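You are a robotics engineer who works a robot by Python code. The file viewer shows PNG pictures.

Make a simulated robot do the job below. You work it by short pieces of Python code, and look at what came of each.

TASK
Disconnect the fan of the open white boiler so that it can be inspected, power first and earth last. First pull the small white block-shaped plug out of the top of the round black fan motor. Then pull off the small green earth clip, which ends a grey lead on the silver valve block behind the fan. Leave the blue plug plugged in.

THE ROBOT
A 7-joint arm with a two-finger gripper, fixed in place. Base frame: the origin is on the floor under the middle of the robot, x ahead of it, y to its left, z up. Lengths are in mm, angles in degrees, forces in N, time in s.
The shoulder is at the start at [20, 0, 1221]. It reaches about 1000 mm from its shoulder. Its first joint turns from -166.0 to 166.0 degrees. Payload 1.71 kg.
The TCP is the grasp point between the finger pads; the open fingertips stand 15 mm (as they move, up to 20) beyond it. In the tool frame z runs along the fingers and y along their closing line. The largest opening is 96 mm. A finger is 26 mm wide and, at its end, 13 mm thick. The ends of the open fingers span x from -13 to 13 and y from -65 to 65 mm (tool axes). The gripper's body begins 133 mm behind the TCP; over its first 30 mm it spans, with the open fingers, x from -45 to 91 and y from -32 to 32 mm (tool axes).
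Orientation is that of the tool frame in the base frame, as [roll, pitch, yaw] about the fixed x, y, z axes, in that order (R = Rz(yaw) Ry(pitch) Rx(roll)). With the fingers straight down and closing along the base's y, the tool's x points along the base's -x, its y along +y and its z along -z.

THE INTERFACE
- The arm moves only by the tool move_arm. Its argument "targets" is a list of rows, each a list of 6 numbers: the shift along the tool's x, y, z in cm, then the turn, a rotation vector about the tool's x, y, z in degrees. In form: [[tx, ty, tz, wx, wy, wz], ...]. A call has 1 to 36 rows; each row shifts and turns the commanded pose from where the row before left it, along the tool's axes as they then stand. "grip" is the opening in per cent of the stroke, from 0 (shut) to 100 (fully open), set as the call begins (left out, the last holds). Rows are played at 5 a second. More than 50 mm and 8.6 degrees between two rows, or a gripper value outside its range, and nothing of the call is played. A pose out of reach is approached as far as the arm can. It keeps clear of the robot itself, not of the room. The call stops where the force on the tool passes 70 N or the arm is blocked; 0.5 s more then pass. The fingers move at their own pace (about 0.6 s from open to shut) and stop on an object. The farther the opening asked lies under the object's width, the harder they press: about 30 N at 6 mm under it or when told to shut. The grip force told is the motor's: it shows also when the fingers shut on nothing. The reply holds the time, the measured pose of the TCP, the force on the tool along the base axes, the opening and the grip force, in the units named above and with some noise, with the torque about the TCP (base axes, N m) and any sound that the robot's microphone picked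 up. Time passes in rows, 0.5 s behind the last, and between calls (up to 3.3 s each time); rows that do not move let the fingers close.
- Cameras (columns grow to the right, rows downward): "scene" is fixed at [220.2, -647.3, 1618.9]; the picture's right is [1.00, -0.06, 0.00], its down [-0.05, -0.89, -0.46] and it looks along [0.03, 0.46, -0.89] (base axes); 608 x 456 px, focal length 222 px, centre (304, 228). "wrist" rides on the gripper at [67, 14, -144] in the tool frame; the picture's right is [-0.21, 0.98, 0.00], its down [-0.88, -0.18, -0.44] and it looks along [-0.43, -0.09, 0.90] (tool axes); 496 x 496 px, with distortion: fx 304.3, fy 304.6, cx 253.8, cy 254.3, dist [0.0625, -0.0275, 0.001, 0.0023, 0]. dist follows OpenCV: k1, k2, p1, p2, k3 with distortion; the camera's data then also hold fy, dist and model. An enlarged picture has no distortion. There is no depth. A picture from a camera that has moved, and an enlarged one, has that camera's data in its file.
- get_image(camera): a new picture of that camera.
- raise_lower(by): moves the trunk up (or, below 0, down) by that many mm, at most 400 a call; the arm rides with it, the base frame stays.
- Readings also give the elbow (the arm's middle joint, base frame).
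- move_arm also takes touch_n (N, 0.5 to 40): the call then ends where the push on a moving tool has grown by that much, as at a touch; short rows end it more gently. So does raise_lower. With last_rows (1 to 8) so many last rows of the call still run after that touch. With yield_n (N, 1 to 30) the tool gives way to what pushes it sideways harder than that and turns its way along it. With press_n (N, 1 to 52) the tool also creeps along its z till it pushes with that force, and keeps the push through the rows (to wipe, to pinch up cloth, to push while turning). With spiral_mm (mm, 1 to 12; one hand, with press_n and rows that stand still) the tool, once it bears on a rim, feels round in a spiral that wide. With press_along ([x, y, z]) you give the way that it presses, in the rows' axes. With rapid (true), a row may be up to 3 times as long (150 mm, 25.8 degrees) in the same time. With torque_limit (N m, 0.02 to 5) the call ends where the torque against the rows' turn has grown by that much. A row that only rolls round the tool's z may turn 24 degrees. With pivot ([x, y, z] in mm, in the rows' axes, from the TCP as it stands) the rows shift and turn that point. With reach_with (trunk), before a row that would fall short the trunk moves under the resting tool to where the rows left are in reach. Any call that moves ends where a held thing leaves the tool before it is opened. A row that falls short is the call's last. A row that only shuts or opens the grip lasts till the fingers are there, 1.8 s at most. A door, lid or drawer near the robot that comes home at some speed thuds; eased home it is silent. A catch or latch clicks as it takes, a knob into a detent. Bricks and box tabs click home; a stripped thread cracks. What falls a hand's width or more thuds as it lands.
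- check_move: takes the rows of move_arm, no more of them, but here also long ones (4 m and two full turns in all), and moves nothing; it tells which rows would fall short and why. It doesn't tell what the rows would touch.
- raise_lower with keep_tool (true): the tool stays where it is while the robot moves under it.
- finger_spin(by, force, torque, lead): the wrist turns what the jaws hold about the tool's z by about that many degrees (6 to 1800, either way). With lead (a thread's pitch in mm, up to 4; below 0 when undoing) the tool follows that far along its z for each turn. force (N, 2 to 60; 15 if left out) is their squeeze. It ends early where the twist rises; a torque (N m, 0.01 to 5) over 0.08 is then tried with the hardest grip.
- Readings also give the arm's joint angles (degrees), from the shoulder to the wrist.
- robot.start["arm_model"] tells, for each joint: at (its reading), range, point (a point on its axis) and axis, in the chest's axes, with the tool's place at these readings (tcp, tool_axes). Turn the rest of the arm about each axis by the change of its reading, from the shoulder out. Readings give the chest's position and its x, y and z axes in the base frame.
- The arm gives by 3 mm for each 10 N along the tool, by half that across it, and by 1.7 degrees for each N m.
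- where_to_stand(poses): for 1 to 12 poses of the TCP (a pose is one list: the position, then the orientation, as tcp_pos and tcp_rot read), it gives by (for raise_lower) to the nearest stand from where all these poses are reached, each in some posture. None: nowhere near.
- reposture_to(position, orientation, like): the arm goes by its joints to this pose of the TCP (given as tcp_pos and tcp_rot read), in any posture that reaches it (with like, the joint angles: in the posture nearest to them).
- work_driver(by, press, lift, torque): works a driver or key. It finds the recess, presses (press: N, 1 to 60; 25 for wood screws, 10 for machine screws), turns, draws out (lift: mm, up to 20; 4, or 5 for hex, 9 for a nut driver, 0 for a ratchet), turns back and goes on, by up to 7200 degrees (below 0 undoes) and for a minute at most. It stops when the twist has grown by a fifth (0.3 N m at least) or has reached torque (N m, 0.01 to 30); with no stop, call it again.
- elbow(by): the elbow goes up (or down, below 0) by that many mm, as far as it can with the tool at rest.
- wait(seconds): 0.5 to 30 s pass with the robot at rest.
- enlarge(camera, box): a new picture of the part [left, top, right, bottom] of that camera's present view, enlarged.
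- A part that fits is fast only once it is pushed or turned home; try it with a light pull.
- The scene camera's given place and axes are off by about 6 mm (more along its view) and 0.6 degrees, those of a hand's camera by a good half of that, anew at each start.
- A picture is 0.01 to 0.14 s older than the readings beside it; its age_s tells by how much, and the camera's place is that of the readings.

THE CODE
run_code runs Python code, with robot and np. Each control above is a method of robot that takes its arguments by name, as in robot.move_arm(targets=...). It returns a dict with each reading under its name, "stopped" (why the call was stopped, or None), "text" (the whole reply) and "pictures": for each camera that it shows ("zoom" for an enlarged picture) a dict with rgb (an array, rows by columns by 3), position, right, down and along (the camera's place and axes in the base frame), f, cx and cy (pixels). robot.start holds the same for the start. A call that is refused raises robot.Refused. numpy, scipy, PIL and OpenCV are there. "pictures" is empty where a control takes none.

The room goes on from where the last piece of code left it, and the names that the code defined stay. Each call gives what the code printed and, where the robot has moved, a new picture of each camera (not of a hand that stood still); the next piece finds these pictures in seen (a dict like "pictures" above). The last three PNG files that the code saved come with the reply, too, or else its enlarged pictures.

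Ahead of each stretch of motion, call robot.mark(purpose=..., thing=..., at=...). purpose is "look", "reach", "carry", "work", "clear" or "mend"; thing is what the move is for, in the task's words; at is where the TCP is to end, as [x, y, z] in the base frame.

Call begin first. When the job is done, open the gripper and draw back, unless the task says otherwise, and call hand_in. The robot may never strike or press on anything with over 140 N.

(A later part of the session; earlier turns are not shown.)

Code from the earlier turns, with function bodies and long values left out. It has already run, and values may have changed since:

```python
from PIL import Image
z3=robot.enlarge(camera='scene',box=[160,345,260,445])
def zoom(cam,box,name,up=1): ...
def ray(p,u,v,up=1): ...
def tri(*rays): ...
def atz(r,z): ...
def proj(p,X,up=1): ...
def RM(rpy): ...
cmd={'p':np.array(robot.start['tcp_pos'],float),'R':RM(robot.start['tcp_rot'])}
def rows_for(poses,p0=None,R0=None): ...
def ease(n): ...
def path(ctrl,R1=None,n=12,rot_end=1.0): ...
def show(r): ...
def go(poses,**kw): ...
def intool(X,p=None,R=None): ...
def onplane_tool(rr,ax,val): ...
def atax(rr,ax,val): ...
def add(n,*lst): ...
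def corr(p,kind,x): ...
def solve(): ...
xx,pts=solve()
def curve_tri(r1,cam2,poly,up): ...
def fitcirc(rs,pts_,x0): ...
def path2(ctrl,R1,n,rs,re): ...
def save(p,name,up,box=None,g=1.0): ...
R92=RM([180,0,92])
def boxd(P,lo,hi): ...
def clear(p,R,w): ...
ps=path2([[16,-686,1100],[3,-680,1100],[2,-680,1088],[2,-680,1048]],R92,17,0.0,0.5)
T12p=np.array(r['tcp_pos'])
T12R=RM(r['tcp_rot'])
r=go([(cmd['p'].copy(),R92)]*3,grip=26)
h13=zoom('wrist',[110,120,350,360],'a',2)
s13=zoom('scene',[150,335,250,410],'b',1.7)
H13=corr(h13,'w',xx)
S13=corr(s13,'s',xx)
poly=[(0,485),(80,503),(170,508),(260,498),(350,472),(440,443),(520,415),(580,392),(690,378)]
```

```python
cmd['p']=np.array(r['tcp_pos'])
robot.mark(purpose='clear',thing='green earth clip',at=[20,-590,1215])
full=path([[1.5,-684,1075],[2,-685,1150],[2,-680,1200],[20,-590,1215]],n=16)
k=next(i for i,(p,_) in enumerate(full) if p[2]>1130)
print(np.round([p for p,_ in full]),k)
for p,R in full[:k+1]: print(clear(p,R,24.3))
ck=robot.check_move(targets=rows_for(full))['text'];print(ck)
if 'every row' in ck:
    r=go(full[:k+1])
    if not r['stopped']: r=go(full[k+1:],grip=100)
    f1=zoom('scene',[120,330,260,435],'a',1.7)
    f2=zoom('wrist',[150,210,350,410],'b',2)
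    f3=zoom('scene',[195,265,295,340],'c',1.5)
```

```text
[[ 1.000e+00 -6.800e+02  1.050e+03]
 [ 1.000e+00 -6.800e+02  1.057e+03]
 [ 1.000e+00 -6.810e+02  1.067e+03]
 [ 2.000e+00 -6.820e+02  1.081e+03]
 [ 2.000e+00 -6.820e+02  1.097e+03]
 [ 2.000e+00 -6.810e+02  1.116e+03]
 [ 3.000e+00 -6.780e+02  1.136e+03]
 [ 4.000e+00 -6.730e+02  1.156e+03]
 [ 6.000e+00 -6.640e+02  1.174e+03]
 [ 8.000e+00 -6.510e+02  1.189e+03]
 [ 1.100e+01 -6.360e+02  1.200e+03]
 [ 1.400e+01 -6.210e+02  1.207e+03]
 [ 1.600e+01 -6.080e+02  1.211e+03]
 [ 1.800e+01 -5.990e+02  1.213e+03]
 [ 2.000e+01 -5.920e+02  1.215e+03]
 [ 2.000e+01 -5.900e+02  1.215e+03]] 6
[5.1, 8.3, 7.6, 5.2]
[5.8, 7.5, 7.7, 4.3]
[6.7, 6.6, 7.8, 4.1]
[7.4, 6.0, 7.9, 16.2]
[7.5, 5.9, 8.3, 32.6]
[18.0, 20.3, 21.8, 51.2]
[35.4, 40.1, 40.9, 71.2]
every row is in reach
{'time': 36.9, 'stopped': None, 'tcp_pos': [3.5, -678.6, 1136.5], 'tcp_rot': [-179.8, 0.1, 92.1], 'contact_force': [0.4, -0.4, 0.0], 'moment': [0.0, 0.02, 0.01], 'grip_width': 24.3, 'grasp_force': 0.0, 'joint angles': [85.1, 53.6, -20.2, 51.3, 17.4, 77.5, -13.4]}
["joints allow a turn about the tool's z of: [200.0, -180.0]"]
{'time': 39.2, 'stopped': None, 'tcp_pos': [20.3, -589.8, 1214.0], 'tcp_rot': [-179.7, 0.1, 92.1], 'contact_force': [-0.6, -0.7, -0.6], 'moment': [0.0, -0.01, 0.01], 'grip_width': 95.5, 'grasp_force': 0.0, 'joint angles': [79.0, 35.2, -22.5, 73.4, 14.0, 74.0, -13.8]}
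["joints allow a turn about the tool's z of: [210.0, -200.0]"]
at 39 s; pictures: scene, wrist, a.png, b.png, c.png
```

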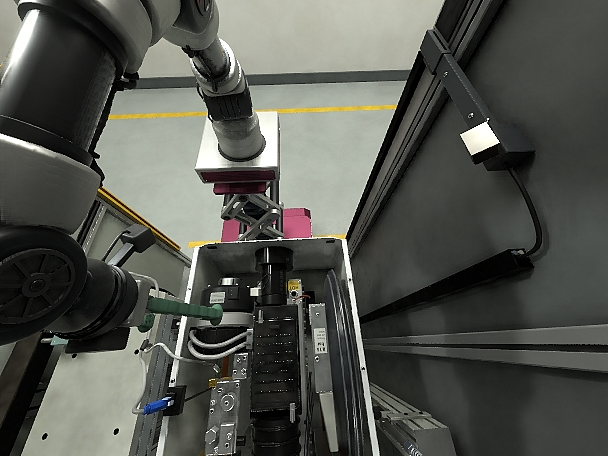

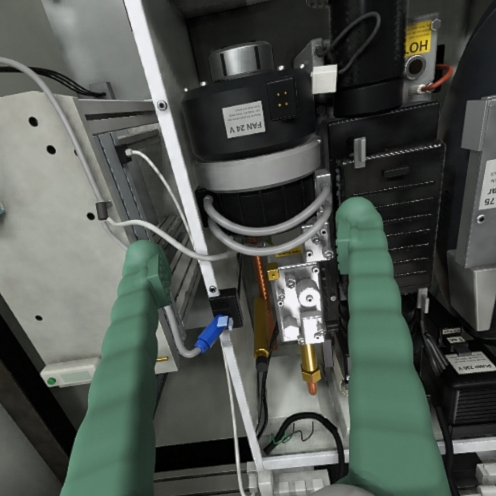

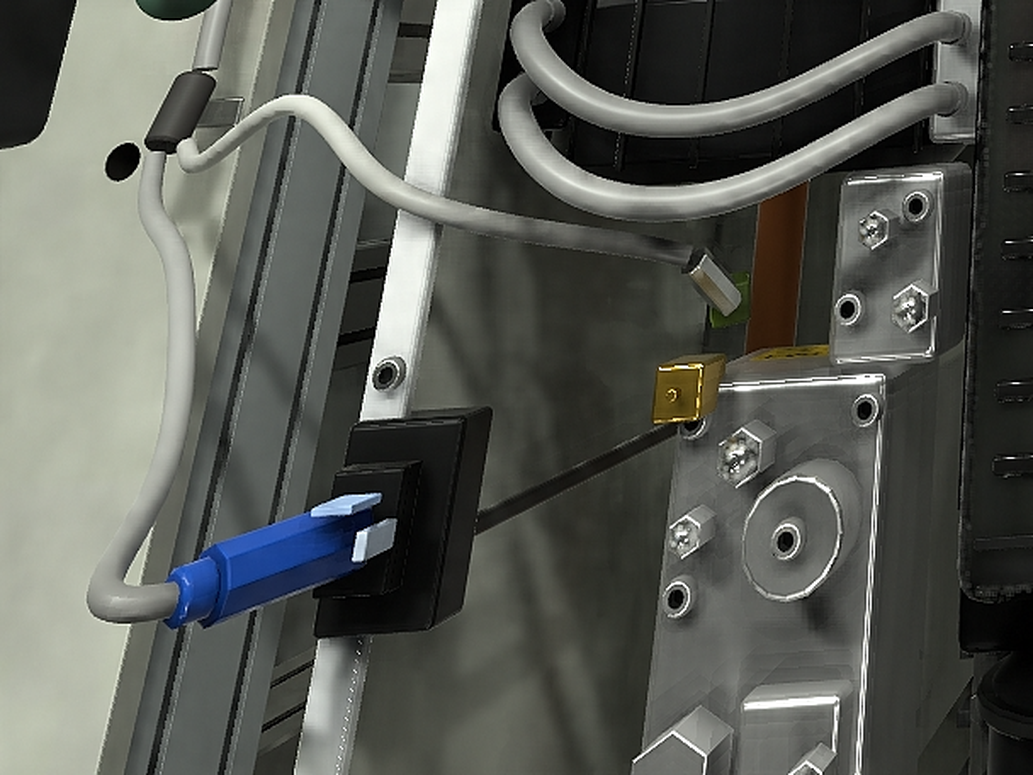

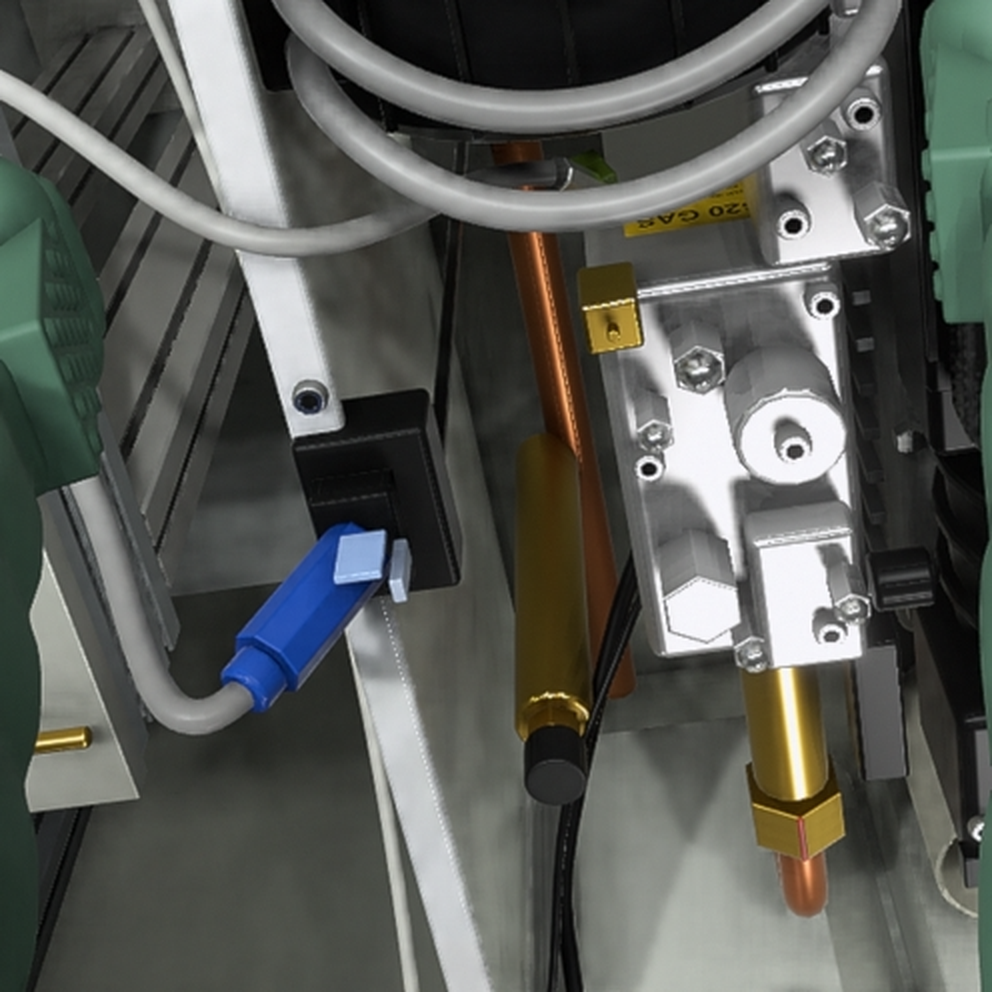

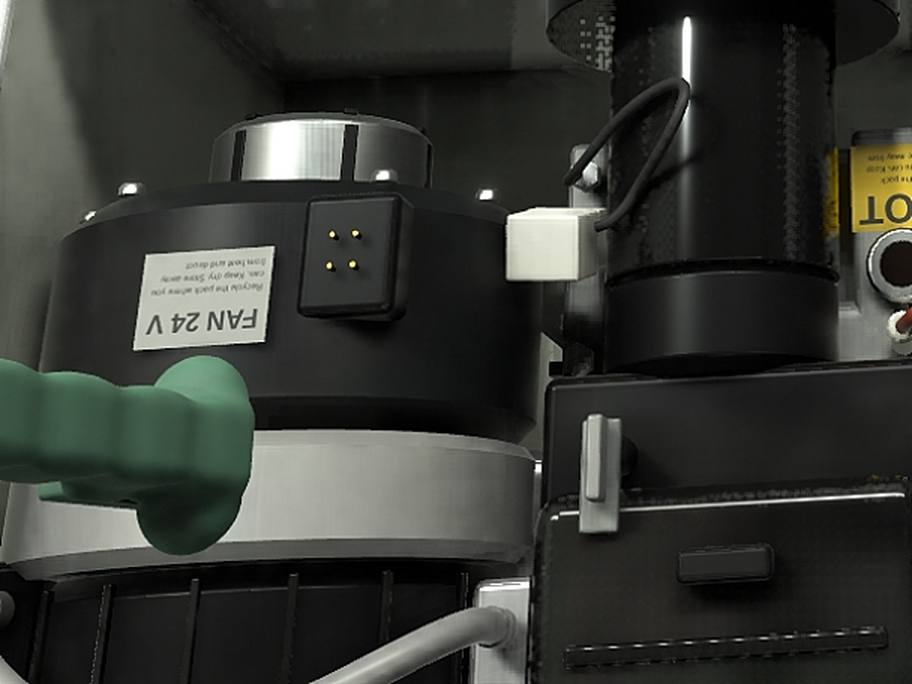

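```python
X,e=tri(ray(corr(f1,'s',xx),728,303,1.7),ray(corr(f2,'w',xx),590,170,2)); print('clip',X,e,np.linalg.norm(X-[27.5,-703,1052]))
b=robot.enlarge(camera='scene',box=[160,345,260,445])['pictures']['zoom']['rgb']; a=z3['pictures']['zoom']['rgb']
blue=lambda im:(im[...,2].astype(int)-im[...,0]>50)
print(np.argwhere(blue(a)).mean(0),np.argwhere(blue(b)).mean(0),blue(a).sum(),blue(b).sum())
Image.fromarray(np.hstack([a,b])).save('a.png')
```

```text
clip [  25.3 -685.1  995.3] [2.2, 2.2] 59.4990756230717
[275.79368596  52.70756023] [277.05571102  53.44212669] 3611 3931
at 39 s; pictures: a.png
```

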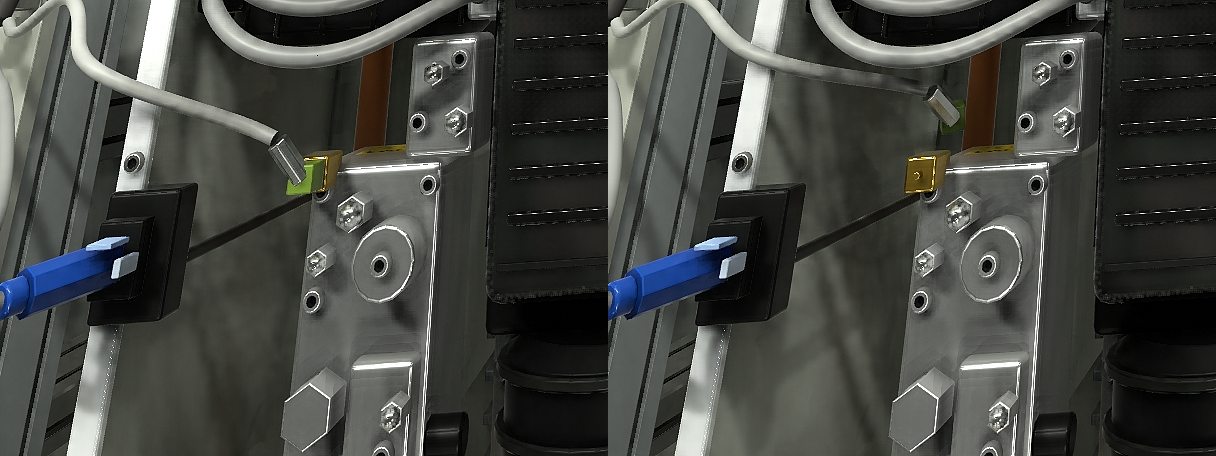

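Request:
hand_in()

```text
Handed in.
```

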